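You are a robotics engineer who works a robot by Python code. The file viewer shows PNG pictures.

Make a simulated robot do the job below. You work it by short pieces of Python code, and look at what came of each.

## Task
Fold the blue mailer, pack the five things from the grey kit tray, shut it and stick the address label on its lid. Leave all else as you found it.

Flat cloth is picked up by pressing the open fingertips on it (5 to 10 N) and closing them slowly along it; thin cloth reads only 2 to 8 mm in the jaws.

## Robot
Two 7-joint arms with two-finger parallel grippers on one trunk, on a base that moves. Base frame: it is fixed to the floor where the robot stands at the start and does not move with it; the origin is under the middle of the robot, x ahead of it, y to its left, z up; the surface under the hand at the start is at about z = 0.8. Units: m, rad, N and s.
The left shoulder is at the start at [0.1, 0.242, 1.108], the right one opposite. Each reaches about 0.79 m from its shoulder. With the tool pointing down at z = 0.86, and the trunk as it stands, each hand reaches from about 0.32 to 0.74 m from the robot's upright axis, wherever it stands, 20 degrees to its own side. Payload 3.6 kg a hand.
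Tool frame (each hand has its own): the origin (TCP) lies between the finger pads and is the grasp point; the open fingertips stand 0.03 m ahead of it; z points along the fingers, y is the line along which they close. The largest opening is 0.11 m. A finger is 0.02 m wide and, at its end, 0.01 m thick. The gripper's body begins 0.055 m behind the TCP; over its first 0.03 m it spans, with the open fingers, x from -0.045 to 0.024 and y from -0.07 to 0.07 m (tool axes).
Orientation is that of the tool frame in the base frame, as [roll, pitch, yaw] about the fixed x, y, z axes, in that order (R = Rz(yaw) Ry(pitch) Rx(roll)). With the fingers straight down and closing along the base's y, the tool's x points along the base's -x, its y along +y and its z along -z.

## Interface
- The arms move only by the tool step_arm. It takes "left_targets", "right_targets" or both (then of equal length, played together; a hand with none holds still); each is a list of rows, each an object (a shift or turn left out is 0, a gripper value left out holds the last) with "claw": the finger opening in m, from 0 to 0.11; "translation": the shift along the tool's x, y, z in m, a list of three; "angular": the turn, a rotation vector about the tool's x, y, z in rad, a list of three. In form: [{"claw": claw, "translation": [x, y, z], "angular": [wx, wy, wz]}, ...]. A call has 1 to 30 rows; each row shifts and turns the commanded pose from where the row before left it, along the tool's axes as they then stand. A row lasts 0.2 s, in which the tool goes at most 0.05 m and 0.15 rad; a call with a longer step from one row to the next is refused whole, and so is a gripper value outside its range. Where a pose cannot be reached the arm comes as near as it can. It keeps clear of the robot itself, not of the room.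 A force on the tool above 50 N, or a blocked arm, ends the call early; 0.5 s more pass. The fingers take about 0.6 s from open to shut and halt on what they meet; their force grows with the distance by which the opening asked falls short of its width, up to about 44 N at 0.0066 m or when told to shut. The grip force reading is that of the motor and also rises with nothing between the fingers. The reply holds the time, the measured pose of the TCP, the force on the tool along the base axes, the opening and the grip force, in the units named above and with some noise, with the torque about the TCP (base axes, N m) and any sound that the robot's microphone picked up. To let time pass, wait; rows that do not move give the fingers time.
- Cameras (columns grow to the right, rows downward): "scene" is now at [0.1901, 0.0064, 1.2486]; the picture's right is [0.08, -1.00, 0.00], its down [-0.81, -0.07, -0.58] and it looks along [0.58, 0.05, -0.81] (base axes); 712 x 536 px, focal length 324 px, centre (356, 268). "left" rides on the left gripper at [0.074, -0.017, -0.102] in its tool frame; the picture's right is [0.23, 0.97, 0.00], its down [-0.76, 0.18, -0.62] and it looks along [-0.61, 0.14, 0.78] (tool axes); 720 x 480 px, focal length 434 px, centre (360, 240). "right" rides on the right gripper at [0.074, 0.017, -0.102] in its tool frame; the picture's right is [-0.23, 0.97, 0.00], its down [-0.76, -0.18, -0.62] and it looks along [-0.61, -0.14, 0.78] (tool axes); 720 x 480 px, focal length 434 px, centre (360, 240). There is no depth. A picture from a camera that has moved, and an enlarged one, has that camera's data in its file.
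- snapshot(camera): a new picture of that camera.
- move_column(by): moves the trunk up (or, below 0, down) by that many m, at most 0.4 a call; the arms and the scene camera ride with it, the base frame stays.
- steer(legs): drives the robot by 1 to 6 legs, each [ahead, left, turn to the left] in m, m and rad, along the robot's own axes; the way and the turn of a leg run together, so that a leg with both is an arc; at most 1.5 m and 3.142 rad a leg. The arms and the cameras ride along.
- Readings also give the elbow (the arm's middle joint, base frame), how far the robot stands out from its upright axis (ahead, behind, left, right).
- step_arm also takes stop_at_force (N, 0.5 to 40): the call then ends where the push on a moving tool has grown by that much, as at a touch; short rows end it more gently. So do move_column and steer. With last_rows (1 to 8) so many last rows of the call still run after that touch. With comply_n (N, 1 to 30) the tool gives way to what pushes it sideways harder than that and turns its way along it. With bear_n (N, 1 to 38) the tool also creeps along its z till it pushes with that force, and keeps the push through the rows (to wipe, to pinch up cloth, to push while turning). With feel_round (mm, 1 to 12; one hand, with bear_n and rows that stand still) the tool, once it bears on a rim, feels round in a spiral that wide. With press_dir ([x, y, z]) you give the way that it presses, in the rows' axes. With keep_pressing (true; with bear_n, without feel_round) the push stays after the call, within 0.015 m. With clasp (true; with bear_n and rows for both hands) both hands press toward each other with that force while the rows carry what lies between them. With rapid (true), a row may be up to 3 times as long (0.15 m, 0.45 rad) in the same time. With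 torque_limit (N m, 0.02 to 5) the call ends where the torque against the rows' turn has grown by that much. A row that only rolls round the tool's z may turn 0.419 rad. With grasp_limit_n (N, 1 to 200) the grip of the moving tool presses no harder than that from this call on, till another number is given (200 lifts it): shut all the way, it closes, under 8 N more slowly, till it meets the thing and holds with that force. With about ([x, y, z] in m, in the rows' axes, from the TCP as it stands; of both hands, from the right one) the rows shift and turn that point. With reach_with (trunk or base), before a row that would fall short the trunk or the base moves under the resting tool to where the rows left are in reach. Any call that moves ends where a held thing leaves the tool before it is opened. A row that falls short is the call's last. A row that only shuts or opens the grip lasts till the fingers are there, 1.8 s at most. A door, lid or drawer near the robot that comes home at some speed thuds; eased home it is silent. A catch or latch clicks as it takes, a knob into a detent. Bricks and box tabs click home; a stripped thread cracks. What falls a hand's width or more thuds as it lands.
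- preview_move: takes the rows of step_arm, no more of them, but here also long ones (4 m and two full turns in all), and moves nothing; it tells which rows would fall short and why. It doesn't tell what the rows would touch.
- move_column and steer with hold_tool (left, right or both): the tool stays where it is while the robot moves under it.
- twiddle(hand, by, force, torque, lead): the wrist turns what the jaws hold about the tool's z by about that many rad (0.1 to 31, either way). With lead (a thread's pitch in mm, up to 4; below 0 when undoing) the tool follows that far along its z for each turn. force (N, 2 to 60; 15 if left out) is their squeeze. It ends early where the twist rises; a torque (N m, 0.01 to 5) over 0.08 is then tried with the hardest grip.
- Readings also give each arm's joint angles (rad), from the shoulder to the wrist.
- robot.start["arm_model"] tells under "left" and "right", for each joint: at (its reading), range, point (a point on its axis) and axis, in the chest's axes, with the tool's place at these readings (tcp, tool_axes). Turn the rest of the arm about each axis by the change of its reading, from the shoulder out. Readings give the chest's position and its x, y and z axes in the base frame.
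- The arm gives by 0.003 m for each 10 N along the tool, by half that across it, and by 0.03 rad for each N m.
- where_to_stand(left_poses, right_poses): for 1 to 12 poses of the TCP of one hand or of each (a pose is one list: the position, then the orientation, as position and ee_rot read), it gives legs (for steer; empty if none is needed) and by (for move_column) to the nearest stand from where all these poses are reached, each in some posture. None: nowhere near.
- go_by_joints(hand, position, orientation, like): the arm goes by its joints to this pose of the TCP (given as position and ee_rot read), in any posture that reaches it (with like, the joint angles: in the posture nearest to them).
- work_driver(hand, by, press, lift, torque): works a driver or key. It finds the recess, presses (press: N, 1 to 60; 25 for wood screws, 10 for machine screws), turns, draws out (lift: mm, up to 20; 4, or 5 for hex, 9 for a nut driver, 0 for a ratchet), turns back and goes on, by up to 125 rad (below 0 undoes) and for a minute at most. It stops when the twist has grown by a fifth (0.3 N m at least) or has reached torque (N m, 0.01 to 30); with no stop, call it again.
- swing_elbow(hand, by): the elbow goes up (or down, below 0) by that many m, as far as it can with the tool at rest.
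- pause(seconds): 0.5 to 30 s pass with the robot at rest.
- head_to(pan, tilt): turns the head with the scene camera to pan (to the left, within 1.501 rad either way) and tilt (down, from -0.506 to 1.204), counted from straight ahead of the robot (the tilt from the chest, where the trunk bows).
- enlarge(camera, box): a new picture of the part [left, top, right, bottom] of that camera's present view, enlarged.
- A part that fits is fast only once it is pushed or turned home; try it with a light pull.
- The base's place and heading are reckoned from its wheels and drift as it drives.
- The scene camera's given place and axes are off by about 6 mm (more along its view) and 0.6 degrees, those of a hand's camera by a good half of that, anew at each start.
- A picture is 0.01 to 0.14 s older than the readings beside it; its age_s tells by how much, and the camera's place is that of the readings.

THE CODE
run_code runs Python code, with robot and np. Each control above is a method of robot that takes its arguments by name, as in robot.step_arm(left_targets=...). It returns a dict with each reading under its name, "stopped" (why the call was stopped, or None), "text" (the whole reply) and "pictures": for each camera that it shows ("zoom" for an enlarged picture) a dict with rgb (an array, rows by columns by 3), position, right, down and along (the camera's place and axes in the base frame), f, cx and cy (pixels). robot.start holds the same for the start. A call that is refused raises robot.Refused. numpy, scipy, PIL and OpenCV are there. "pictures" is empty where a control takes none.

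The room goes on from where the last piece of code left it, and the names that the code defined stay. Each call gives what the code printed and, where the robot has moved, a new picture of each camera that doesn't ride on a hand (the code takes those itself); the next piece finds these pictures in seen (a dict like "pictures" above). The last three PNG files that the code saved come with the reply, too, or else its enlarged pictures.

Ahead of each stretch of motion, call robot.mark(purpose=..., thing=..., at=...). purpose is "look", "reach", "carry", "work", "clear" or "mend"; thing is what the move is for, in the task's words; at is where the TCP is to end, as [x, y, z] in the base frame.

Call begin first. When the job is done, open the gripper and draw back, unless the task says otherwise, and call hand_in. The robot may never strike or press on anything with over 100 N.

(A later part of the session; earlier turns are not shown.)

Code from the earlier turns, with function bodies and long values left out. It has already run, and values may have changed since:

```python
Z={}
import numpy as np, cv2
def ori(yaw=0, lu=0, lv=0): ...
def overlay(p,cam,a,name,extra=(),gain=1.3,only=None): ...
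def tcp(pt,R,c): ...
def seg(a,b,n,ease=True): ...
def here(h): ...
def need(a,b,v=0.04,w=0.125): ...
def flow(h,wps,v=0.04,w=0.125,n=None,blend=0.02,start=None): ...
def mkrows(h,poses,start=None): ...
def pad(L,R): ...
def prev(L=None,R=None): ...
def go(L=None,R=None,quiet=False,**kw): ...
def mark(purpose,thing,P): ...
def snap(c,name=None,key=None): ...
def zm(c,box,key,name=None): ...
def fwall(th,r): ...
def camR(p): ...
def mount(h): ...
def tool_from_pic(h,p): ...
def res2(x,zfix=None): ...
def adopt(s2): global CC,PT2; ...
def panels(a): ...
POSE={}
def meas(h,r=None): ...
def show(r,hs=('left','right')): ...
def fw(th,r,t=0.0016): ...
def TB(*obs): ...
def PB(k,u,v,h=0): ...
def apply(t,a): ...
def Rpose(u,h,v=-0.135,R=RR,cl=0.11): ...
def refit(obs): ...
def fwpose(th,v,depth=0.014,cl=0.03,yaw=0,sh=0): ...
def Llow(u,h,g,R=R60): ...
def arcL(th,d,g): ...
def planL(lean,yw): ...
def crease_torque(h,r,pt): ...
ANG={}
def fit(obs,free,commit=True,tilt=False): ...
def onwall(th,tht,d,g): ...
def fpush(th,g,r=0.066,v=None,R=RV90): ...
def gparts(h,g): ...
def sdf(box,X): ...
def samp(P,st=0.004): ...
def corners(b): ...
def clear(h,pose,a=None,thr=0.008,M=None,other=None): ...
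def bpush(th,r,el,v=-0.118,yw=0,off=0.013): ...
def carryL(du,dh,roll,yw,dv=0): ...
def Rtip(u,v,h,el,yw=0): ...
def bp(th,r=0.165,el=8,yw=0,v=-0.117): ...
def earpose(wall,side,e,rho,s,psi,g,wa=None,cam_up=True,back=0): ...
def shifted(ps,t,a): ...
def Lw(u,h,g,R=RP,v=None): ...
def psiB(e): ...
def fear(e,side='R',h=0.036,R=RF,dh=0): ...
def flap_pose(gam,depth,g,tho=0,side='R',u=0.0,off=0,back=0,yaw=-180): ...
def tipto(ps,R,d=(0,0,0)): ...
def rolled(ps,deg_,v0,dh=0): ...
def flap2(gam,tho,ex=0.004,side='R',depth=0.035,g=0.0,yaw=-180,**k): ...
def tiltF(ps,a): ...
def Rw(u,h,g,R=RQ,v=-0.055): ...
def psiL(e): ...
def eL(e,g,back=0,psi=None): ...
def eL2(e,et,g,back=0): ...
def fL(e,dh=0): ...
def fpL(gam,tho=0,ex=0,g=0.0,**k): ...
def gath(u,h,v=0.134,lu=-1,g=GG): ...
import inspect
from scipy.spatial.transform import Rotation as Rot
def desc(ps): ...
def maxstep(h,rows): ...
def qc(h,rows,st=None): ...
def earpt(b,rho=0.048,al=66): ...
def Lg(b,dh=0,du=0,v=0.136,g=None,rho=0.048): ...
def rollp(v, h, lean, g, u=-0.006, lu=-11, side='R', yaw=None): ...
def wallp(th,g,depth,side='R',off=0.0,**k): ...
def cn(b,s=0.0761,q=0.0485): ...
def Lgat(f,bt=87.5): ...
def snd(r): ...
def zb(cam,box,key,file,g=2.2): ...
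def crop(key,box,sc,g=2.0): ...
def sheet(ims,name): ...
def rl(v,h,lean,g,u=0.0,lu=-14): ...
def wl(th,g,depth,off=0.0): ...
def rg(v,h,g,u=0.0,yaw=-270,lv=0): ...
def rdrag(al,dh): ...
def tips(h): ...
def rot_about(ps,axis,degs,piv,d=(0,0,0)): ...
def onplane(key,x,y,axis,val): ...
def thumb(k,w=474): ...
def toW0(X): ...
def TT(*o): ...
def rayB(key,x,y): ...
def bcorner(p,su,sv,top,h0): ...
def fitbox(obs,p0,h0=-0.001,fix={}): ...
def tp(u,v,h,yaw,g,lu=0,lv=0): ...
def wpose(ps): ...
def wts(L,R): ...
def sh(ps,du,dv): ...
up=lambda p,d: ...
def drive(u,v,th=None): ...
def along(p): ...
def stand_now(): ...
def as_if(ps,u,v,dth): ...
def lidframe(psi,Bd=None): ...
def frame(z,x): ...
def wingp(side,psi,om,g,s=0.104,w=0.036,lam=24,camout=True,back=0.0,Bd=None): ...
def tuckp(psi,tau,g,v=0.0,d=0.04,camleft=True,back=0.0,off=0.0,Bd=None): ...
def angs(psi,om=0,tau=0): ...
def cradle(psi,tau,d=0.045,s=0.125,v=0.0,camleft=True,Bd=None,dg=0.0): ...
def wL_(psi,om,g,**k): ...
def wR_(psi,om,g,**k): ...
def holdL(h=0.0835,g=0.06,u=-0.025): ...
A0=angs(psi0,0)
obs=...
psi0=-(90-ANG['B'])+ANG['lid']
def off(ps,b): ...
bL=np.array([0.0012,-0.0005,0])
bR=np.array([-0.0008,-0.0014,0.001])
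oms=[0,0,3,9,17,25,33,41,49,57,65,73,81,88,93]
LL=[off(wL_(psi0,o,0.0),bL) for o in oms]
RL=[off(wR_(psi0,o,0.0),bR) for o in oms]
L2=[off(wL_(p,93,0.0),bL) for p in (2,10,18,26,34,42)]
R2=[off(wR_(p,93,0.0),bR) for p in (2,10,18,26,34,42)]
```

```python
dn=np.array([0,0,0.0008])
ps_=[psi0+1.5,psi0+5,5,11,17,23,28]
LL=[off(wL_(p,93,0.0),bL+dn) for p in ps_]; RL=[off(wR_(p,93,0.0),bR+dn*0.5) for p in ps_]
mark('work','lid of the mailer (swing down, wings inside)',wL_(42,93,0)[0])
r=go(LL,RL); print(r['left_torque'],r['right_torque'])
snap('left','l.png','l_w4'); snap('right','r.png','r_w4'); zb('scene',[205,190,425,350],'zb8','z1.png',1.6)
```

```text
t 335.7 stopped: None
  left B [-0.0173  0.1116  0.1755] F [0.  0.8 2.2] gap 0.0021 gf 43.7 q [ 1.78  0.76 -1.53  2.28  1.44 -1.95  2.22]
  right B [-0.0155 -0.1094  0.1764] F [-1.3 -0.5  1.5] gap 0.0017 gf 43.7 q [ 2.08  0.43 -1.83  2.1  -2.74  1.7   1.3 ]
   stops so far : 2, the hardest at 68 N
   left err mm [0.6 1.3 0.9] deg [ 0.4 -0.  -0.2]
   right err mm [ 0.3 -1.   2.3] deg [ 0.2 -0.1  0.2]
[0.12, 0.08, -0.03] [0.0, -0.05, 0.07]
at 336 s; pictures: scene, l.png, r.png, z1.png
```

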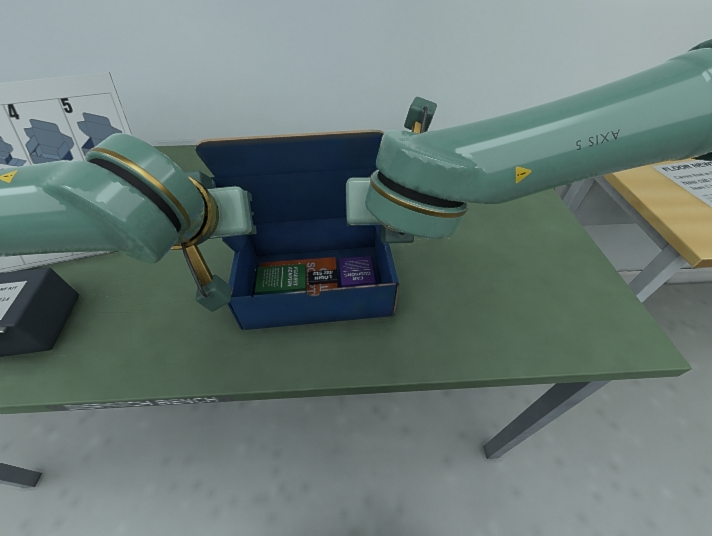

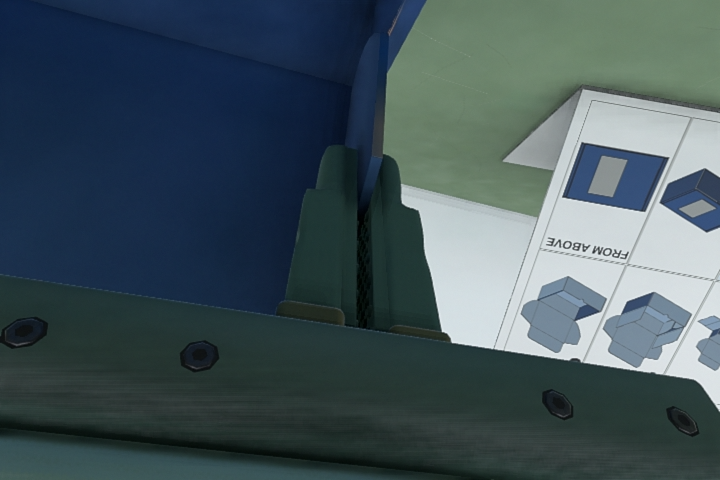

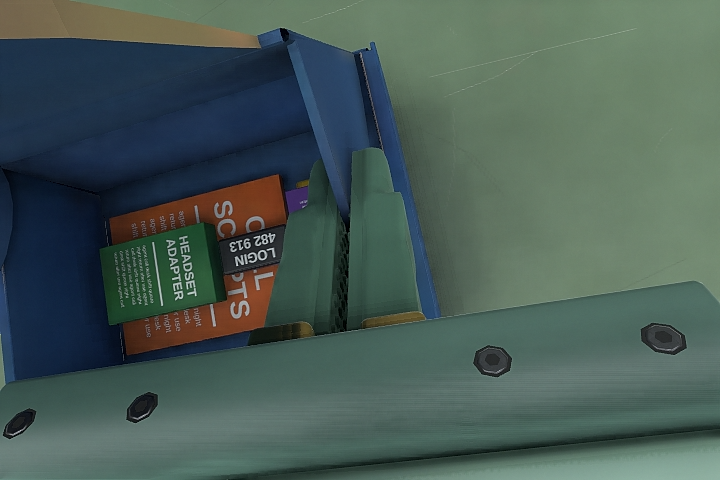

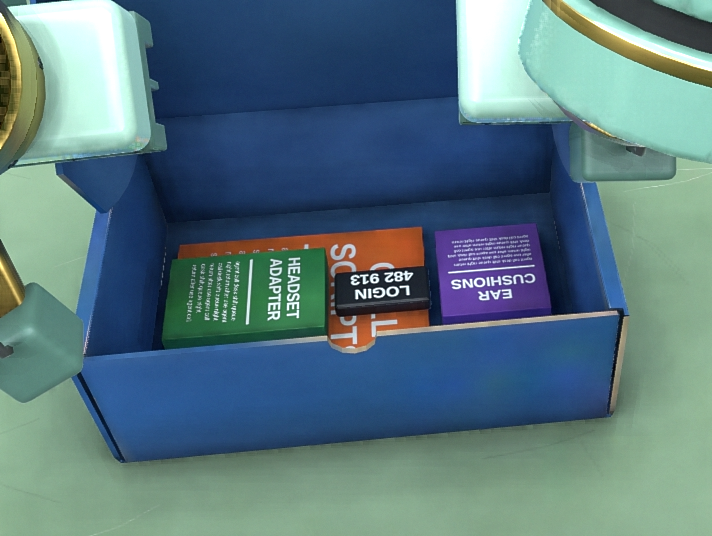

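```python
zb('right',[240,15,420,135],'zr9','z1.png',1.7)
obs=[('zb8',86,360,'F',1),('zb8',618,313,'F',2),('zb8',124,461,'F',0),('zb8',608,415,'F',3),('r_w4',287,37,'lid',2),('r_w4',358,53,'B',2)]
ANG.update(lid=28,wL=93,wR=93)
f=fit(obs,['F','B','lid'],commit=False)
print(np.round(POSE['right'][0],4) if False else '')
```

```text
{'x': 10.0, 'y': 0.0, 'yaw': 0.5, 'F': 91.6, 'B': 91.3, 'lid': 26.3} res px [6.8 1.8 4.7 1.1 0.8 8.3]
at 336 s; pictures: z1.png
```

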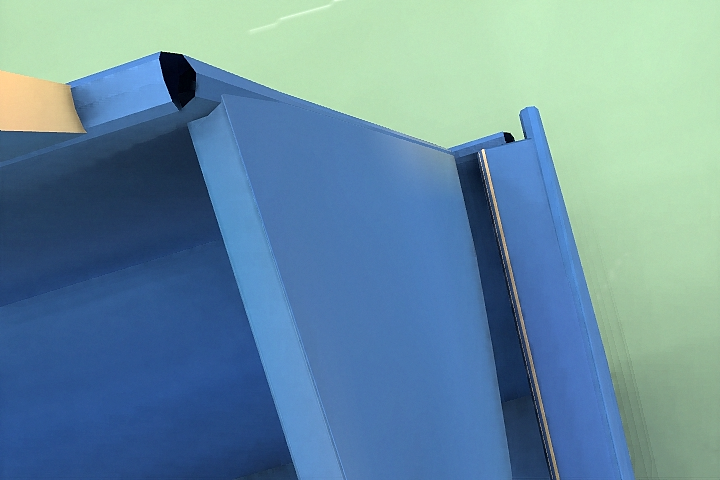

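```python
ps_=[(32,0.002),(37,0.0045),(41,0.0068),(44,0.008)]
LL=[off(wL_(p,93,0.0,Bd=85.0),bL+dn-np.array([d,0,0])) for p,d in ps_]; RL=[off(wR_(p,93,0.0,Bd=85.0),bR+dn*0.5-np.array([d,0,0])) for p,d in ps_]
print(maxstep('left',LL),maxstep('right',RL))
if prev(LL,RL):
    r=go(LL,RL); print(r['left_torque'],r['right_torque'])
    snap('left','l.png','l_w5'); snap('right','r.png','r_w5'); zb('scene',[205,190,425,350],'zb9','z1.png',1.6)
```

```text
[0.011 0.087] [0.011 0.087]
preview: 4 rows: every row is in reach
t 336.9 stopped: None
  left B [-0.0321  0.111   0.1422] F [-0.1  1.6  0.1] gap 0.0021 gf 43.2 q [ 1.61  0.76 -1.68  2.4   0.94 -2.05  2.42]
  right B [-0.0303 -0.1072  0.1426] F [-0.6 -0.6  3.6] gap 0.0017 gf 44.1 q [ 2.53 -0.11 -2.52  2.22 -2.87  1.35  2.36]
   stops so far : 2, the hardest at 68 N
   left err mm [-0.4  0.7  0.2] deg [ 0.1 -0.   0.3]
   right err mm [-0.6  1.3  1.2] deg [0.2 0.3 0.3]
[0.02, -0.17, 0.07] [0.02, 0.06, 0.18]
at 337 s; pictures: scene, l.png, r.png, z1.png
```

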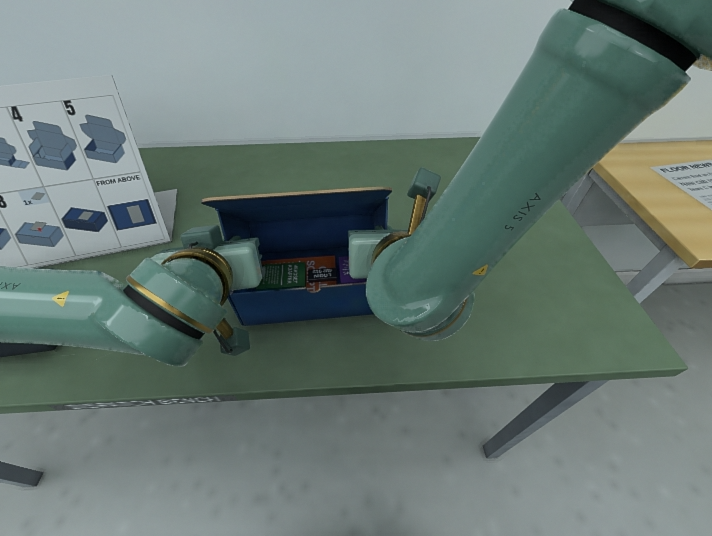

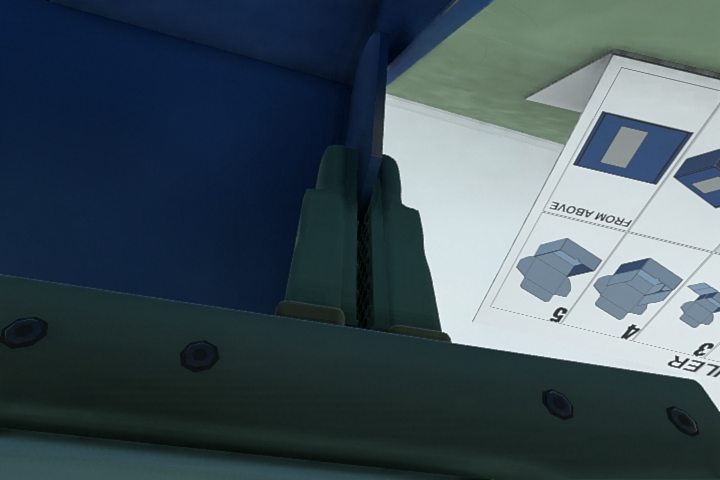

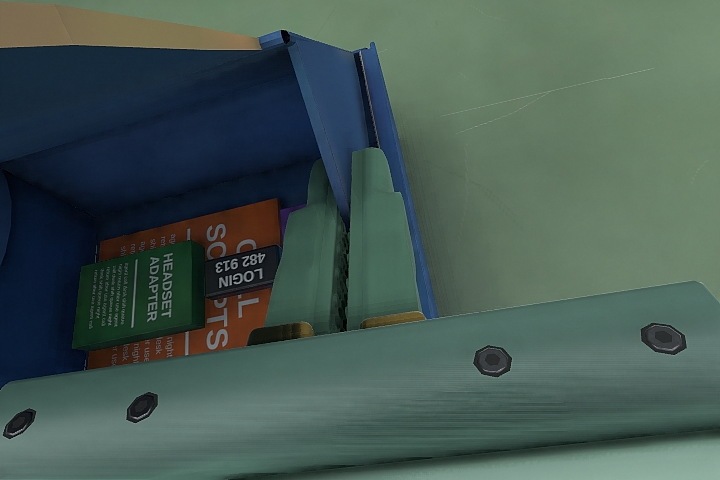

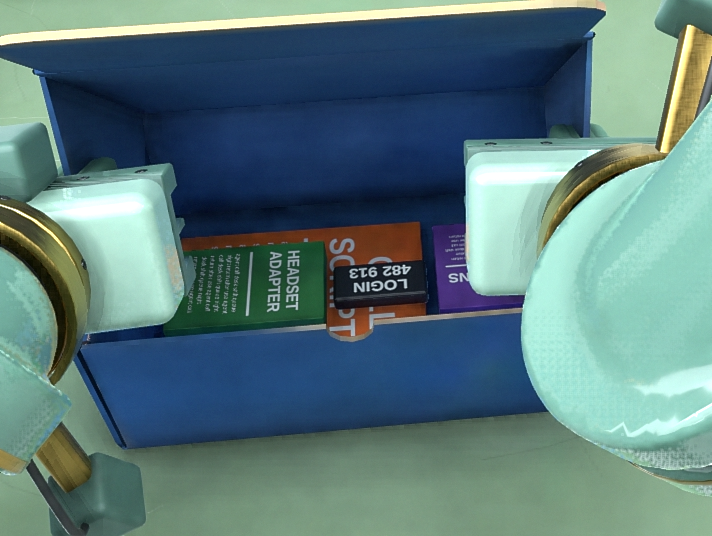

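```python
zb('right',[300,20,420,100],'zr10','z1.png',1.7)
obs=[('zb9',87,344,'F',1),('zb9',127,447,'F',0),('zb9',37,73,'lid',1),('zb9',590,36,'lid',2),('r_w5',287,37,'lid',2),('r_w5',358,52,'B',2),('r_w5',373,44,'oR',1),('zb9',18,36,'tuck',2),('zb9',584,3,'tuck',3)]
ANG.update(lid=43,B=90,F=91.5,oR=89,oL=89)
f=fit(obs,['B','lid'],commit=True)
print('notch',PB('zb9',350,322,0.0815),'wall top right',PB('zb9',520,312,0.0815),'bottom right',PB('zb9',545,411,-0.002))
psi=ANG['lid']-(90-ANG['B']); print(psi,desc(here('left')),desc(here('right')),r['right_elbow'])
overlay(Z['zb9'],'scene',ANG,'os.png'); overlay(Z['r_w5'],'right',ANG,'or.png')
```

```text
{'x': 18.0, 'y': 1.8, 'yaw': 0.0, 'B': 90.2, 'lid': 43.9} res px [ 6.   2.6  2.2  2.1  1.4 10.9  4.5 18.   6.4]
notch [-0.078  -0.0003  0.0815] wall top right [-0.0803 -0.078   0.0815] bottom right [-0.0807 -0.092  -0.002 ]
44.15202932634975 P=[-0.0497  0.1085  0.142 ] z=[ 0.874  0.015 -0.485] y=[-0.038  0.999 -0.036] c=0.0 P=[-0.0477 -0.1103  0.1414] z=[ 0.874 -0.015 -0.485] y=[-0.038 -0.999 -0.036] c=0.0 [0.2366, -0.3839, 1.2952]
at 337 s; pictures: z1.png, os.png, or.png
```

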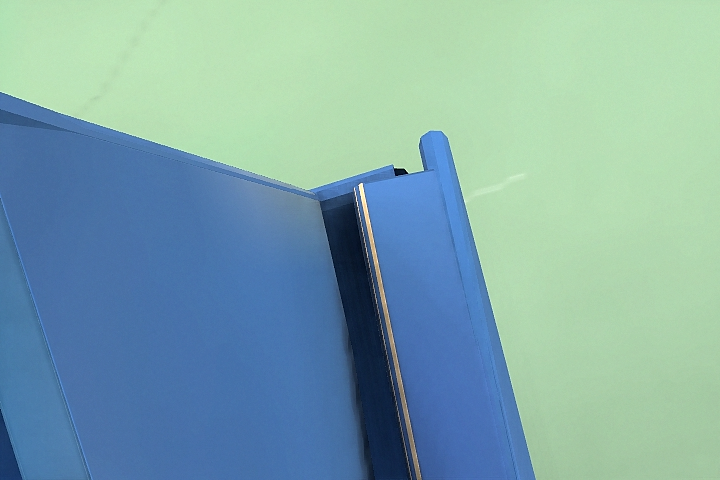

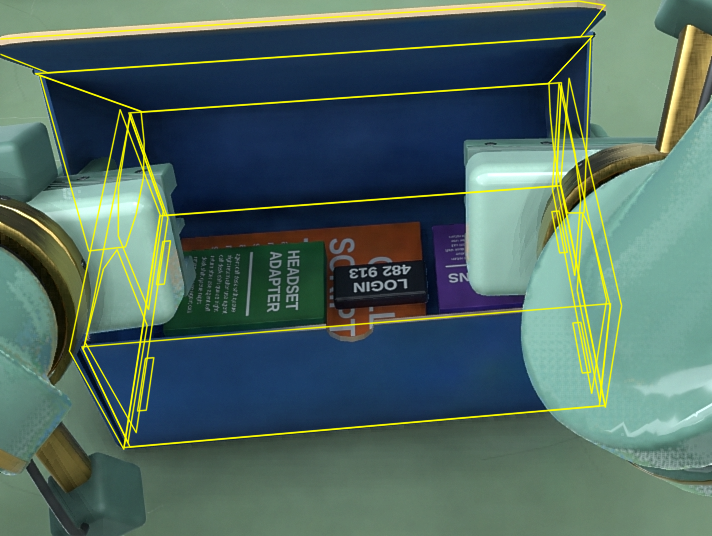

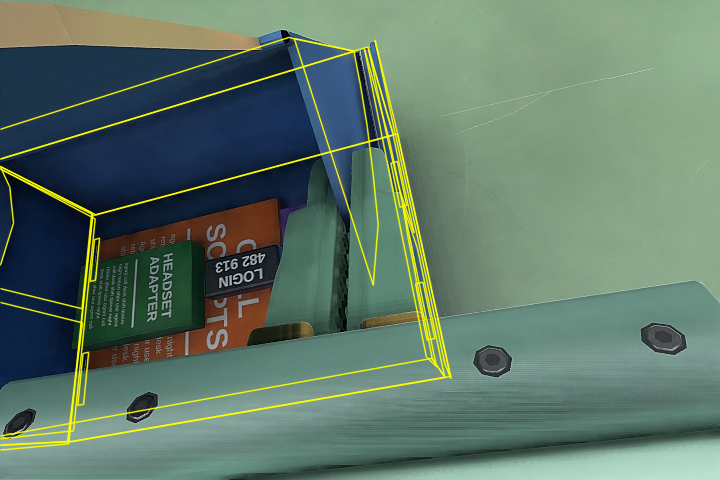

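```python
ANG.update(B=90.6,lid=43.5); psi=44.1
def sidep(psi,tau,g,d=0.046,depth=0.028,back=0.0,incl=0,Bd=None):
    H,es,n=lidframe(psi,Bd); t=np.radians(tau); et=es*np.cos(t)+n*np.sin(t); i=np.radians(incl)
    z=np.array([0,1.0,0])*np.cos(i)-et*np.sin(i)
    tip=H+es*0.158+et*d+np.array([0,-0.107+depth,0])
    return (tip-(0.03+back)*z,frame(z,-et),g)
def holdR(h=0.0835,g=0.06,u=-0.02,lean=80):
    R=ori(-90,0,-lean); corner=np.array([u,-0.1215,h])      # lower tip corner
    dn_=R[:,0]*(-1 if R[2,0]>0 else 1)
    return (corner-0.01*dn_-0.03*R[:,2],R,g)
A1=angs(psi,92,0)
c=here('right'); r0=(c[0],c[1],0.026); r1=(c[0]-0.045*c[1][:,2]+np.array([0,-0.004,-0.004]),c[1],0.03)
zmid=np.array([0.62,0.68,-0.38]); r2=(np.array([-0.105,-0.165,0.185]),frame(zmid,np.array([0.75,-0.3,0.5])),0.034)
r3=sidep(psi,0,0.034,back=0.05)
RL=qc('right',[r0]+flow('right',[r1,r2,r3],v=0.03,w=0.13,blend=0.008,start=r0))
print(len(RL),maxstep('right',RL))
for p in RL: print(desc(p),clear('right',p,A1,0.012,other=here('left')))
roll=[sidep(psi,0,0.003)]+[sidep(psi,t,0.003) for t in (20,40,60,80,95)]
for p,t in zip(roll,(0,20,40,60,80,95)): print(t,clear('right',p,angs(psi,92,t),0.012))
print(desc(holdR()),clear('right',holdR(),angs(66,90,104),0.012),clear('right',holdR(),angs(44,90,45),0.012))
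prev(None,RL+roll+[sidep(psi,70,0.04,back=0.04),up(holdR(),0.02),holdR()])
```

```text
24 [0.02  0.127]
P=[-0.0477 -0.1103  0.1414] z=[ 0.874 -0.015 -0.485] y=[-0.038 -0.999 -0.036] c=0.026 []
P=[-0.0662 -0.1118  0.1498] z=[ 0.874 -0.015 -0.485] y=[-0.038 -0.999 -0.036] c=0.026 ['tip-/wR 11']
P=[-0.0847 -0.1138  0.1583] z=[ 0.874 -0.015 -0.485] y=[-0.038 -0.999 -0.036] c=0.029899871222515206 []
P=[-0.089 -0.119  0.162] z=[ 0.862  0.064 -0.503] y=[ 0.005 -0.993 -0.118] c=0.029899871222515206 []
P=[-0.0911 -0.1251  0.165 ] z=[ 0.844  0.152 -0.515] y=[ 0.049 -0.977 -0.208] c=0.034 []
P=[-0.0933 -0.1314  0.1681] z=[ 0.82   0.244 -0.518] y=[ 0.092 -0.949 -0.301] c=0.034 []
P=[-0.0956 -0.1379  0.1714] z=[ 0.79   0.338 -0.512] y=[ 0.132 -0.909 -0.396] c=0.034 []
P=[-0.0979 -0.1446  0.1748] z=[ 0.754  0.432 -0.495] y=[ 0.168 -0.855 -0.49 ] c=0.034 []
P=[-0.1003 -0.1515  0.1783] z=[ 0.713  0.523 -0.466] y=[ 0.199 -0.789 -0.581] c=0.034 []
P=[-0.1028 -0.1586  0.1818] z=[ 0.668  0.61  -0.427] y=[ 0.223 -0.711 -0.667] c=0.034 []
P=[-0.1044 -0.1647  0.1854] z=[ 0.617  0.687 -0.383] y=[ 0.234 -0.625 -0.744] c=0.034 []
P=[-0.1009 -0.1644  0.189 ] z=[ 0.558  0.73  -0.395] y=[ 0.17  -0.566 -0.806] c=0.034 []
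P=[-0.0972 -0.1639  0.1926] z=[ 0.497  0.772 -0.397] y=[ 0.099 -0.505 -0.857] c=0.034 []
P=[-0.0935 -0.1634  0.1962] z=[ 0.435  0.811 -0.391] y=[ 0.022 -0.443 -0.896] c=0.034 []
P=[-0.0899 -0.1629  0.1998] z=[ 0.374  0.848 -0.375] y=[-0.06  -0.382 -0.922] c=0.034 []
P=[-0.0863 -0.1624  0.2034] z=[ 0.314  0.882 -0.351] y=[-0.144 -0.322 -0.936] c=0.034 []
P=[-0.0827 -0.1619  0.2069] z=[ 0.257  0.912 -0.32 ] y=[-0.229 -0.264 -0.937] c=0.034 []
P=[-0.0792 -0.1615  0.2103] z=[ 0.205  0.937 -0.283] y=[-0.313 -0.211 -0.926] c=0.034 []
P=[-0.0759 -0.161   0.2136] z=[ 0.157  0.958 -0.24 ] y=[-0.394 -0.162 -0.905] c=0.034 []
P=[-0.0726 -0.1606  0.2168] z=[ 0.114  0.974 -0.194] y=[-0.471 -0.119 -0.874] c=0.034 []
P=[-0.0695 -0.1601  0.2198] z=[ 0.077  0.986 -0.145] y=[-0.543 -0.081 -0.836] c=0.034 []
P=[-0.0666 -0.1597  0.2227] z=[ 0.046  0.994 -0.096] y=[-0.608 -0.048 -0.792] c=0.034 []
P=[-0.0638 -0.1594  0.2255] z=[ 0.021  0.999 -0.047] y=[-0.667 -0.022 -0.745] c=0.034 []
P=[-0.0612 -0.159   0.228 ] z=[0. 1. 0.] y=[-0.718  0.    -0.696] c=0.034 []
0 ['tip+/tuck 2', 'fing+/tuck 4', 'tip-/tuck 1', 'fing-/tuck 4']
20 ['tip+/tuck 2', 'fing+/tuck 4', 'tip-/tuck 1', 'fing-/tuck 4']
40 ['tip+/tuck 2', 'fing+/tuck 4', 'tip-/tuck 1', 'fing-/tuck 4']
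60 ['tip+/tuck 2', 'fing+/tuck 4', 'tip-/tuck 1', 'fing-/tuck 4']
80 ['tip+/tuck 2', 'fing+/tuck 5', 'tip-/tuck 1', 'fing-/tuck 4', 'tip+/wR 12', 'fing+/wR 8']
95 ['tip+/tuck 2', 'fing+/tuck 5', 'tip-/tuck 1', 'fing-/tuck 4', 'tip+/wR 2', 'fing+/wR -0']
P=[-0.02   -0.1493  0.0986] z=[ 0.     0.985 -0.174] y=[1. 0. 0.] c=0.06 ['tip-/FR 6', 'tip+/BR 10', 'tip+/lid 7', 'tip+/wR 6', 'tip-/wR 6', 'tip+/oR 1', 'tip-/oR 1', 'tip+/iR 3', 'tip-/iR 3'] ['tip-/FR 6', 'tip+/BR 10', 'tip+/wR 6', 'tip-/wR 9', 'tip+/oR 1', 'tip-/oR 1', 'tip+/iR 3', 'tip-/iR 3']
preview: 33 rows: right hand would fall short: row 2, 3, 4, 5, 6, 7, 8, 10, 11, 12, 13 (row 2: joint 3, 5 at its end (1 is at the shoulder); short by 0.007 m and 0.035 rad; another posture of the arm reaches the last pose; with reach_with the robot looks for a place from which the rows are in reach)
at 337 s; pictures: scene
```

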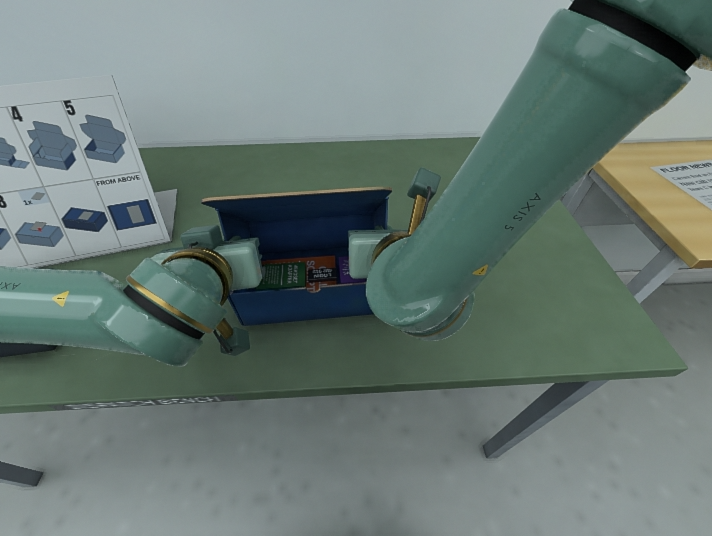

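```python
import io,contextlib
def pv(L=None,R=None):
    s=io.StringIO()
    with contextlib.redirect_stdout(s): ok=prev(L,R)
    return ok,s.getvalue().strip()
for dp,dy in ((0,0),(6,0),(12,0),(0,10),(0,-10),(6,-10),(6,10),(12,10)):
    Q=Rot.from_euler('z',dy,degrees=True).as_matrix()@Rot.from_euler('y',dp,degrees=True).as_matrix()
    tip=c[0]+0.03*c[1][:,2]-0.045*c[1][:,2]; R_=Q@c[1]; e=(tip-0.03*R_[:,2],R_,0.03)
    rows=seg(r0,e,4,ease=False); ok,t=pv(None,rows); print(dp,dy,np.round(R_[:,2],2),ok,t[18:150],[clear('right',p,A1,0.008) for p in rows])
```

```text
0 0 [ 0.87 -0.02 -0.49] True very row is in reach [[], [], [], []]
6 0 [ 0.82 -0.02 -0.57] True very row is in reach [[], [], [], []]
12 0 [ 0.75 -0.02 -0.66] True very row is in reach [[], [], [], []]
0 10 [ 0.86  0.14 -0.49] False ight hand would fall short: row 2, 3, 4 (row 2: joint 3, 5 at its end (1 is at the shoulder); short by 0.011 m and 0.052 rad; anothe [[], [], [], []]
0 -10 [ 0.86 -0.17 -0.49] True very row is in reach [[], [], [], []]
6 -10 [ 0.8  -0.16 -0.57] True very row is in reach [[], [], [], []]
6 10 [ 0.81  0.13 -0.57] True very row is in reach [[], [], [], []]
12 10 [ 0.75  0.12 -0.66] True very row is in reach [[], [], [], []]
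at 337 s; pictures: scene
```

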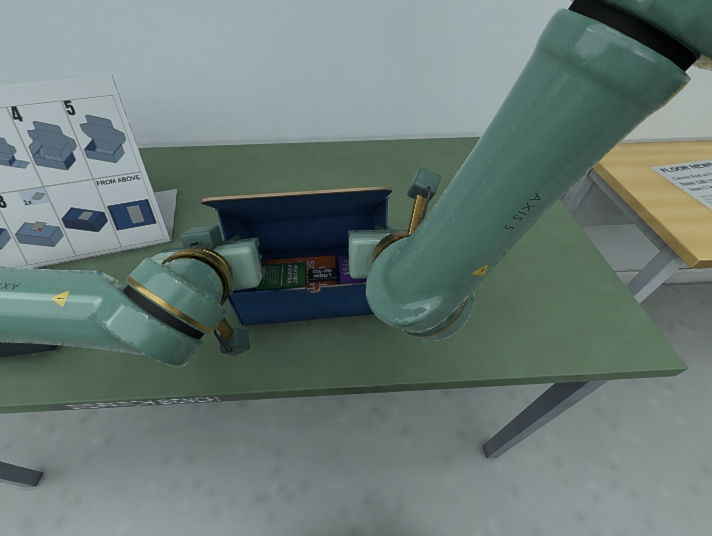

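```python
import inspect
print(ANG)
print(desc(here('left')),desc(here('right')))
snap('scene','s.png','s'); snap('left','l.png','l'); snap('right','r.png','r')
```

```text
{'F': 91.5, 'FL': 90, 'FR': 90, 'B': 90.6, 'lid': 43.5, 'BR': 90, 'BL': 90, 'wL': 93, 'wR': 93, 'oR': 89, 'iR': 180, 'oL': 89, 'iL': 180}
P=[-0.0497  0.1085  0.142 ] z=[ 0.874  0.015 -0.485] y=[-0.038  0.999 -0.036] c=0.0 P=[-0.0477 -0.1103  0.1414] z=[ 0.874 -0.015 -0.485] y=[-0.038 -0.999 -0.036] c=0.0
at 337 s; pictures: s.png, l.png, r.png
```

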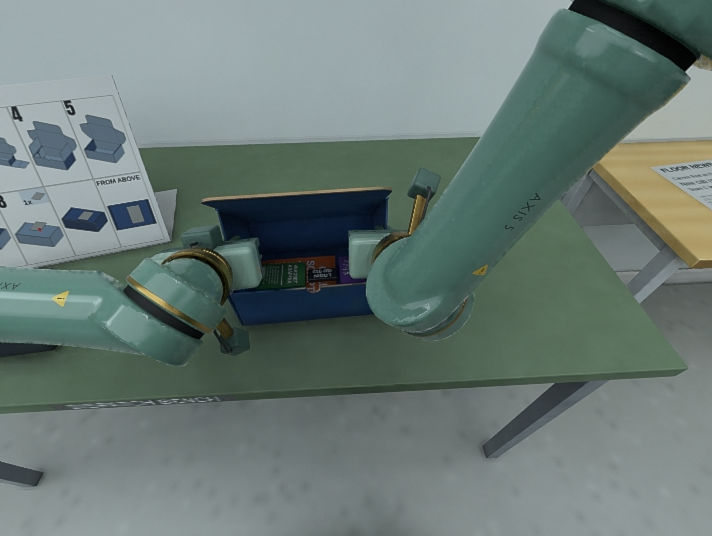

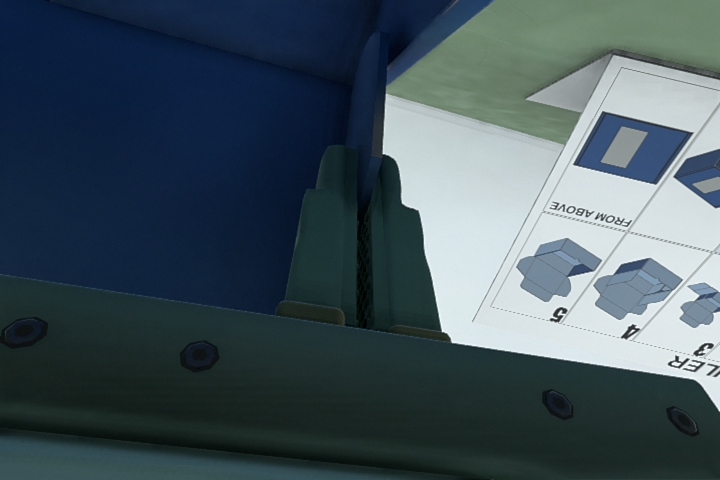

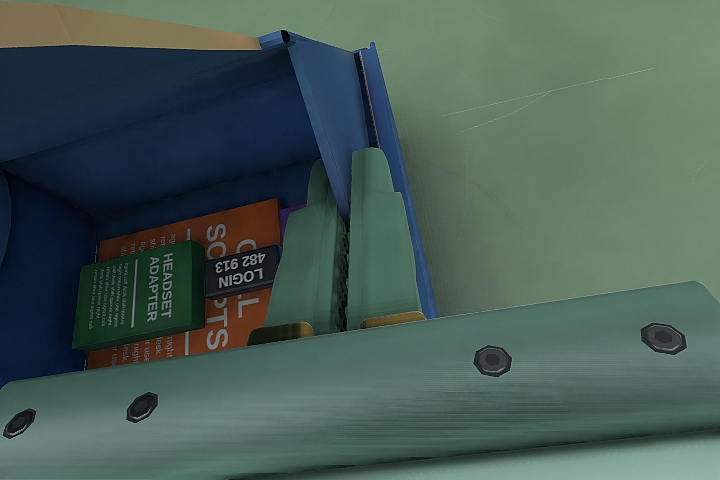

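```python
c=here('right'); Lh=here('left')
r0=(c[0],c[1],0.026)
r3=sidep(44.1,0,0.034,back=0.04)
print(desc(r3))
def mk(P,z,x,g): return (np.array(P,float),frame(np.array(z,float),np.array(x,float)),g)
rel=Rot.from_matrix(r3[1]@c[1].T).as_rotvec(); print(np.degrees(np.linalg.norm(rel)),rel/np.linalg.norm(rel))
r1=rot_about((c[0]-0.045*c[1][:,2],c[1],0.03),(0,1,0),8,c[0]-0.045*c[1][:,2])
print(desc(r1))
cands={}
cands['direct']=[r1,r3]
cands['mid1']=[r1,mk((-0.09,-0.15,0.185),(0.62,0.25,-0.74),(0.75,0,0.62),0.034),r3]
cands['mid2']=[r1,mk((-0.09,-0.15,0.185),(0.5,0.4,-0.77),(0.85,0,0.5),0.034),mk((-0.07,-0.165,0.21),(0.15,0.85,-0.5),(1,0,-0.1),0.034),r3]
for k,w in cands.items():
    rows=flow('right',w,v=0.04,w=0.14,start=r0)
    print(k,len(rows),pv(None,rows[:30]))
    for i,p in enumerate(rows):
        cl=clear('right',p,A1,thr=0.004,other=Lh)
        if cl: print('  ',i,cl)
```

```text
P=[-0.0612 -0.149   0.228 ] z=[0. 1. 0.] y=[-0.718  0.    -0.696] c=0.034
128.81725815455337 [0.7803 0.6131 0.1232]
P=[-0.0871 -0.1096  0.1632] z=[ 0.798 -0.015 -0.602] y=[-0.042 -0.999 -0.031] c=0.03
direct 19 (True, 'preview: 19 rows: every row is in reach')
   11 ['tip-/tuck 2']
   12 ['tip-/tuck -2']
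   13 ['tip-/tuck -3']
   14 ['tip-/tuck -1']
   15 ['tip-/tuck 3']
mid1 20 (True, 'preview: 20 rows: every row is in reach')
   14 ['tip-/tuck 4']
mid2 20 (True, 'preview: 20 rows: every row is in reach')
at 337 s; pictures: scene
```

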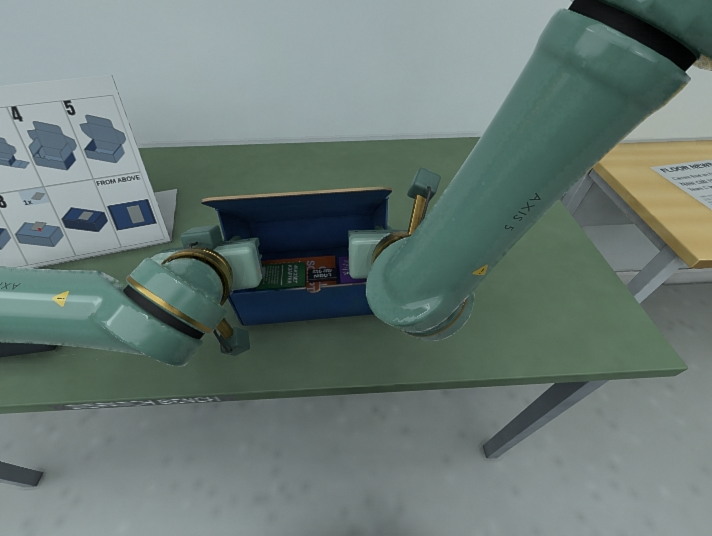

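```python
rows=[r0,r0]+flow('right',cands['mid2'],v=0.04,w=0.14,start=r0)
rows=qc('right',rows)
print(len(rows),pv(None,rows))
mark('reach','tuck flap of the mailer',r3[0])
r=go(None,rows); snd(r)
snap('right','r.png','r'); snap('left','l.png','l')
print(desc(here('right')))
```

```text
22 (True, 'preview: 22 rows: every row is in reach')
t 342.0 stopped: None
  right B [-0.0597 -0.1496  0.2285] F [-0.4  0.9 -0.1] gap 0.0342 gf 0.1 q [ 1.62  0.95 -1.58  1.76 -0.25  0.94  0.38]
   stops so far : 2, the hardest at 68 N
   right err mm [ 1.5 -0.6  0.5] deg [-0.2  0.1  0.1]
P=[-0.0612 -0.149   0.228 ] z=[0. 1. 0.] y=[-0.718  0.    -0.696] c=0.034
at 342 s; pictures: scene, r.png, l.png
```

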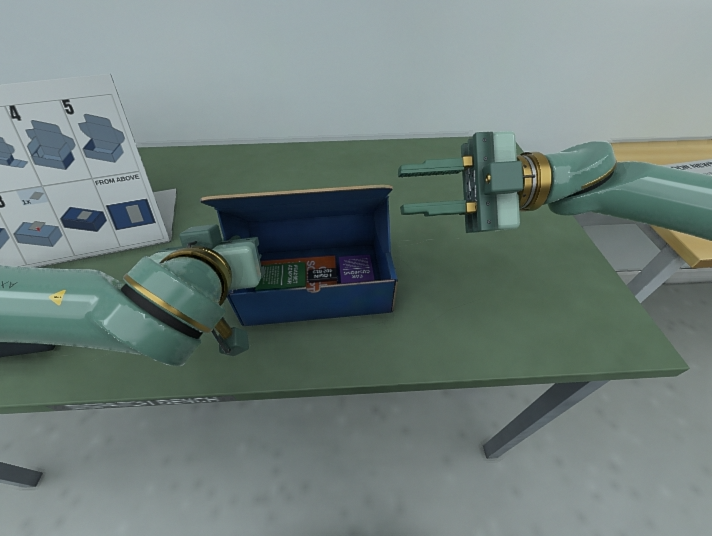

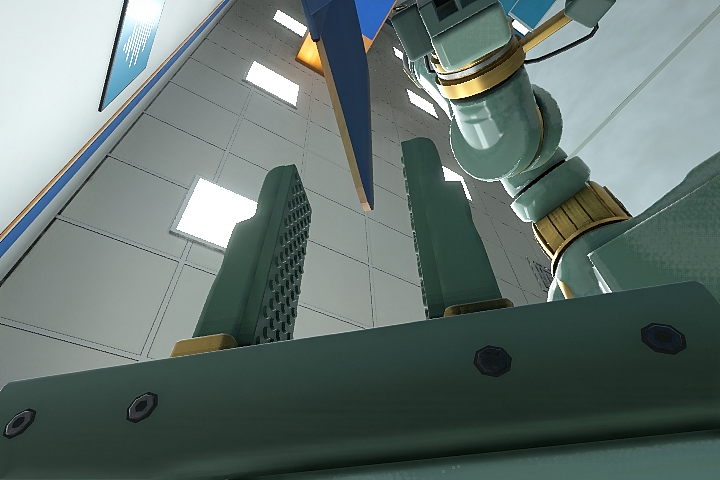

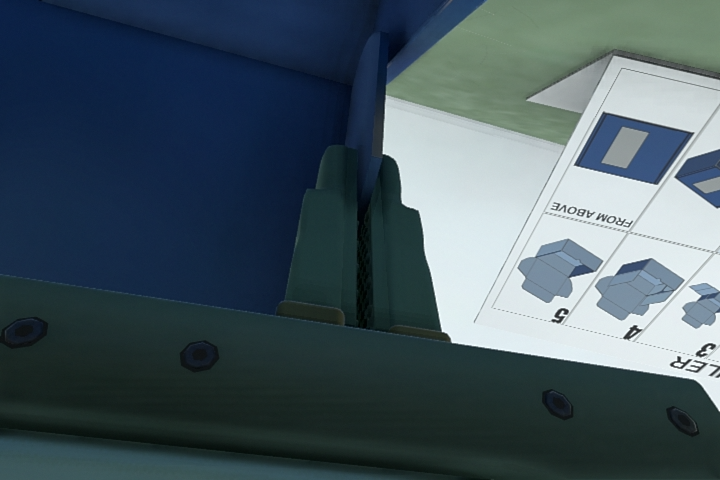

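```python
print(Z.keys() if isinstance(Z,dict) else type(Z))
P_=panels(A1); print(P_.keys()); print(np.round(P_['tuck'],4)); print(np.round(P_['wR'],4)); print(np.round(P_['lid'],4))
zb('scene',[180,150,440,345],'zs','zs.png',1.5)
overlay(Z['r'],'right',A1,'ro.png',only=['tuck','lid','wR'])
overlay(Z['zs'],'scene',A1,'zso.png',only=['tuck','lid','wR','F','oR','iR'])
```

```text
dict_keys(['m', 't', 'c', 'm1', 'm2', 'm3', 'm4', 'r1', 'l1', 'r2', 'r3', 'l2', 'f1', 'f2', 'p', 'S', 'L', 'R', 'left1', 'right1', 'n1', 'c2', 'left2', 'right2', 'r4', 'r5', 'l4', 'l5', 'l6', 'n2', 'r6', 'n3', 'r7', 'n4', 'n5', 'r8', 'n6', 'r9', 'n7', 'n8', 'n9', 'left3', 'l7', 'l8', 'left5', 'left6', 'right6', 'right7', 'left7', 'left8', 'n10', 'right8', 'right9', 'S2', 'left9', 's_a', 'l_a', 'r_a', 'l_b', 'r_b', 's_b', 'zl1', 'zl2', 'zs1', 'l_c', 's_c', 'zl3', 'l_d', 'r_d', 's_d', 'zs2', 'r_e', 'zs3', 'l_e', 'l_f', 'r_f', 'zs4', 'l_g', 'r_g', 'zs5', 'zs6', 'zr6', 'zs7', 'r_h', 'zs8', 'r_i', 'zs9', 'r_j', 'zs10', 'r_k', 'zs11', 'zs12', 'l_k', 'zs13', 'r_l', 'zs14', 'r_m', 'l_n', 'zs15', 'l_o', 'zs16', 'r_p', 'zs17', 'r_q', 'l_q', 'zs18', 'r_r', 'l_r', 'zs19', 'r_s', 'zs20', 'l_t', 'zs21', 'l_u', 'zs22', 'l_v', 'zs23', 'l_w', 'l_x', 'zl5', 'zl6', 'l_y', 'zl7', 'zl8', 'l_z', 'zl9', 'zs24', 's_box', 's_left', 's_tray', 'l_tray', 'r_tray', 'lt1', 'lt2', 'st1', 'rt1', 'rt2', 's_t2', 'l_t2', 'sa', 'sb', 'la', 'l_o1', 'l_o2', 'l_o3', 'r_y1', 'r_y2', 's_b2', 'l_b2', 'r_b2', 'zb1', 'r_y3', 'l_o4', 'zb2', 's_t3', 'l_t3', 'sc1', 'cardlab', 'lab1', 'l_g1', 'l_g2', 'r_p1', 'r_p2', 'zb3', 's_b3', 'r_b3', 'zb4', 's_t4', 'l_t4', 'l_k1', 'l_k2', 's_t5', 's_b5', 'l_b5', 'zb5', 'zb6', 'l_k3', 'l_w1', 'r_w1', 's_w1', 'zb7', 'zl10', 'l_w2', 'r_w2', 'l_w3', 'r_w3', 's_w3', 'l_w4', 'r_w4', 'zb8', 'zr9', 'l_w5', 'r_w5',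 'zb9', 'zr10', 's', 'l', 'r'])
dict_keys(['base', 'slot11', 'slot1-1', 'slot-11', 'slot-1-1', 'F', 'FL', 'FR', 'B', 'BL', 'BR', 'lid', 'tuck', 'wL', 'wR', 'oL', 'iL', 'oR', 'iR'])
[[-0.0294  0.1075  0.1952]
 [-0.0751  0.1065  0.2424]
 [-0.0827  0.0955  0.2502]
 [-0.0827 -0.0955  0.2502]
 [-0.0751 -0.1065  0.2424]
 [-0.0294 -0.1075  0.1952]]
[[ 0.0787 -0.1124  0.0837]
 [ 0.0644 -0.1118  0.0741]
 [ 0.0419 -0.1112  0.0688]
 [ 0.0103 -0.1105  0.0729]
 [-0.0199 -0.1099  0.0811]
 [-0.0586 -0.1099  0.1211]
 [-0.0259 -0.1124  0.1916]]
[[ 0.0807  0.1124  0.0816]
 [-0.0294  0.1124  0.1952]
 [-0.0294 -0.1124  0.1952]
 [ 0.0807 -0.1124  0.0816]]
at 342 s; pictures: zs.png, ro.png, zso.png
```

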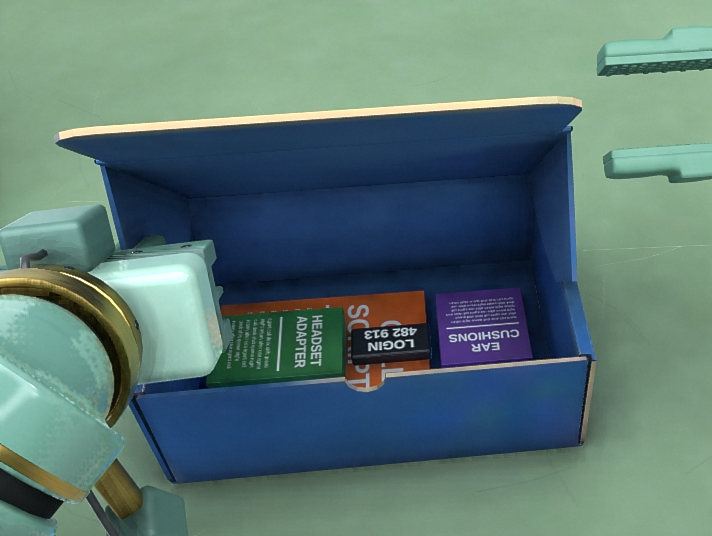

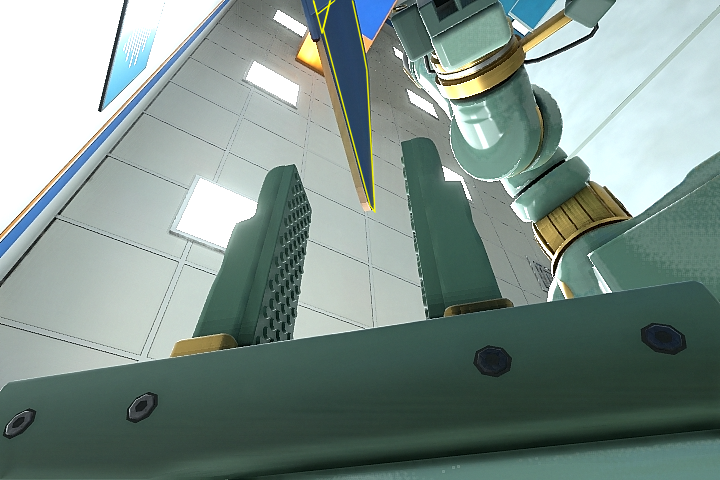

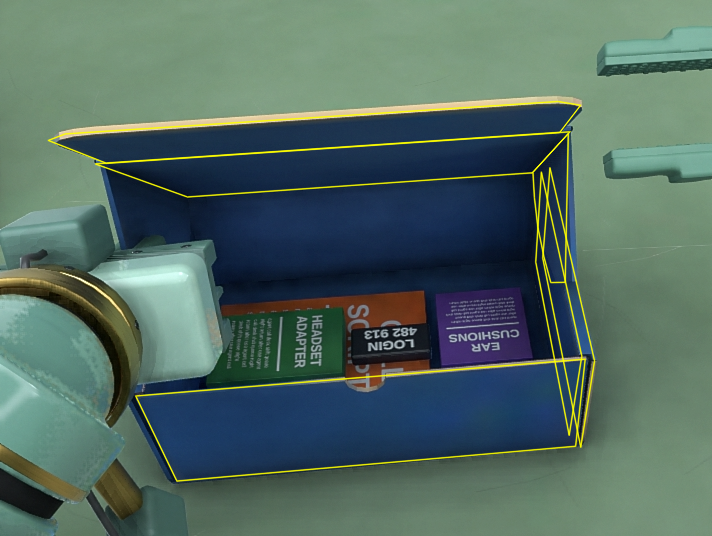

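```python
for t in (0,10,15,20,25,30): print(t,clear('left',Lh,angs(44.1,92,t),thr=0.008))
print(gparts('left',0.06))
hl=holdL(0.0835,0.08); print(desc(hl),np.round(hl[1][:,0],2))
Rp=sidep(44.1,0,0.0)
l0=(Lh[0],Lh[1],0.026)
for dp in (0,3,6,9):
  for dn in (0,0.01):
    P1=Lh[0]-0.042*Lh[1][:,2]+np.array([0,0,-dn])
    l1=rot_about((P1,Lh[1],0.026),(0,1,0),dp,P1)
    rows=seg(l0,l1,3,False)
    print(dp,dn,pv(rows,None)[1][:150],[clear('left',p,A1,thr=0.004,other=Rp) for p in rows][-1])
```

```text
0 ['tip+/wL -2', 'fing+/wL 2', 'tip-/wL 2', 'fing-/wL 3']
10 ['tip+/wL -2', 'fing+/wL 2', 'tip-/wL 2', 'fing-/wL 3']
15 ['motor/tuck 7', 'tip+/wL -2', 'fing+/wL 2', 'tip-/wL 2', 'fing-/wL 3']
20 ['motor/tuck 1', 'tip+/wL -2', 'fing+/wL 2', 'tip-/wL 2', 'fing-/wL 3']
25 ['motor/tuck -5', 'tip+/wL -2', 'fing+/wL 2', 'tip-/wL 2', 'fing-/wL 3']
30 ['body/tuck 8', 'motor/tuck -12', 'tip+/wL -2', 'fing+/wL 2', 'tip-/wL 2', 'fing-/wL 3']
{'tip+': array([[-0.01  ,  0.01  ],
       [ 0.03  ,  0.0415],
       [-0.002 ,  0.03  ]]), 'fing+': array([[-0.01  ,  0.01  ],
       [ 0.03  ,  0.0465],
       [-0.055 , -0.002 ]]), 'brk+': array([[-0.028,  0.012],
       [ 0.033,  0.052],
       [-0.06 , -0.043]]), 'tip-': array([[-0.01  ,  0.01  ],
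       [-0.0415, -0.03  ],
       [-0.002 ,  0.03  ]]), 'fing-': array([[-0.01  ,  0.01  ],
       [-0.0465, -0.03  ],
       [-0.055 , -0.002 ]]), 'brk-': array([[-0.028,  0.012],
       [-0.052, -0.033],
       [-0.06 , -0.043]]), 'body': array([[-0.028,  0.024],
       [-0.07 ,  0.07 ],
       [-0.125, -0.055]]), 'motor': array([[-0.05 , -0.02 ],
       [-0.03 ,  0.03 ],
       [-0.11 , -0.058]]), 'wrist': array([[-0.045,  0.045],
       [-0.045,  0.045],
       [-0.17 , -0.125]]), 'joint': array([[-0.06,  0.06],
       [-0.06,  0.06],
       [-0.25, -0.17]]), 'cam': array([[ 0.062,  0.108],
       [-0.043,  0.003],
       [-0.138, -0.09 ]])}
P=[-0.025   0.1406  0.11  ] z=[ 0.    -0.469 -0.883] y=[ 1.  0. -0.] c=0.08 [-0.    0.88 -0.47]
0 0 preview: 3 rows: left hand would fall short: row 3 (row 3: joint 4 at its end (1 is at the shoulder); short by 0.008 m and 0.0 rad; the last pose is i []
0 0.01 preview: 3 rows: left hand would fall short: row 3 (row 3: joint 4 at its end (1 is at the shoulder); short by 0.005 m and 0.0 rad; the last pose is i []
3 0 preview: 3 rows: left hand would fall short: row 3 (row 3: joint 4 at its end (1 is at the shoulder); short by 0.005 m and 0.0 rad; the last pose is i []
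3 0.01 preview: 3 rows: every row is in reach []
6 0 preview: 3 rows: every row is in reach []
6 0.01 preview: 3 rows: every row is in reach []
9 0 preview: 3 rows: every row is in reach []
9 0.01 preview: 3 rows: every row is in reach []
at 342 s; pictures: scene
```

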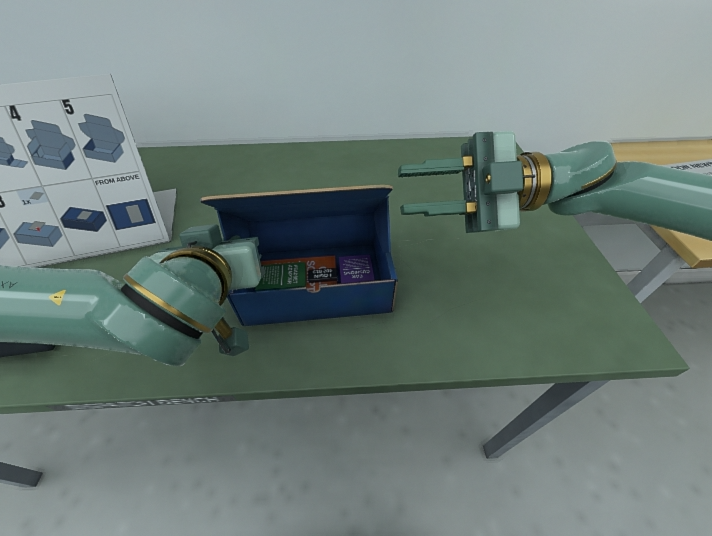

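```python
P1=Lh[0]-0.040*Lh[1][:,2]+np.array([0,0,-0.008])
l1=rot_about((P1,Lh[1],0.028),(0,1,0),8,P1)
hl_up=up(holdL(0.0835,0.08),0.022)
def slerpp(a,b,f,P,g):
    Q=Rot.from_matrix(b[1]@a[1].T).as_rotvec()*f
    return (np.array(P,float),Rot.from_rotvec(Q).as_matrix()@a[1],g)
print(np.degrees(np.linalg.norm(Rot.from_matrix(hl_up[1]@l1[1].T).as_rotvec())))
for f,Pm in [(0.3,(-0.078,0.150,0.150)),(0.35,(-0.075,0.155,0.15)),(0.25,(-0.08,0.145,0.15))]:
    lm=slerpp(l1,hl_up,f,Pm,0.04)
    rowsL=flow('left',[l1,lm,hl_up],v=0.04,w=0.14,start=l0)
    print(f,len(rowsL),pv(rowsL,None)[1][:300])
    for i,p in enumerate(rowsL):
        cl=clear('left',p,A1,thr=0.005,other=Rp)
        if cl: print('  ',i,cl)
# right: roll and cradle
roll=[sidep(44.1,t,0.0) for t in np.linspace(0,88,12)]
back=[sidep(44.1,t,0.0) for t in (75,62,50)]
out=[sidep(44.1,50,0.04,back=0.045)]
for camleft in (True,False):
    for v in (0.0,0.03):
        cr=[cradle(42,45,v=v,camleft=camleft,dg=0.005),cradle(50,80,v=v,camleft=camleft),cradle(57,107,v=v,camleft=camleft),cradle(68,107,v=v,camleft=camleft)]
        pre=up(cr[0],0.04)
        print(camleft,v,'%.0f'%np.degrees(np.linalg.norm(Rot.from_matrix(pre[1]@out[0][1].T).as_rotvec())),pv(None,roll+back+out+[pre]+cr)[1][:400])
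```

```text
95.37924684307639
0.3 15 preview: 15 rows: every row is in reach
   7 ['tip-/wL 4']
   8 ['tip-/wL 3']
   9 ['tip-/wL 4']
0.35 15 preview: 15 rows: every row is in reach
   3 ['tip-/wL 5']
   8 ['tip-/wL 5']
   9 ['tip-/wL 3']
0.25 15 preview: 15 rows: every row is in reach
   6 ['tip-/wL 4']
   7 ['tip-/wL 4']
   8 ['tip-/wL 4']
True 0.0 106 preview: 21 rows: every row is in reach
True 0.03 106 preview: 21 rows: right hand would fall short: row 17, 18, 21 (row 17: joint 2 at its end (1 is at the shoulder); short by 0.017 m and 0.14 rad; the last pose is in reach with the trunk moved by -0.05 m; with reach_with the robot looks for a place from which the rows are in reach)
False 0.0 136 preview: 21 rows: every row is in reach
False 0.03 136 preview: 21 rows: right hand would fall short: row 17, 18, 21 (row 17: joint 2 at its end (1 is at the shoulder); short by 0.008 m and 0.087 rad; the last pose is in reach with the trunk moved by -0.05 m; with reach_with the robot looks for a place from which the rows are in reach)
at 342 s; pictures: scene
```

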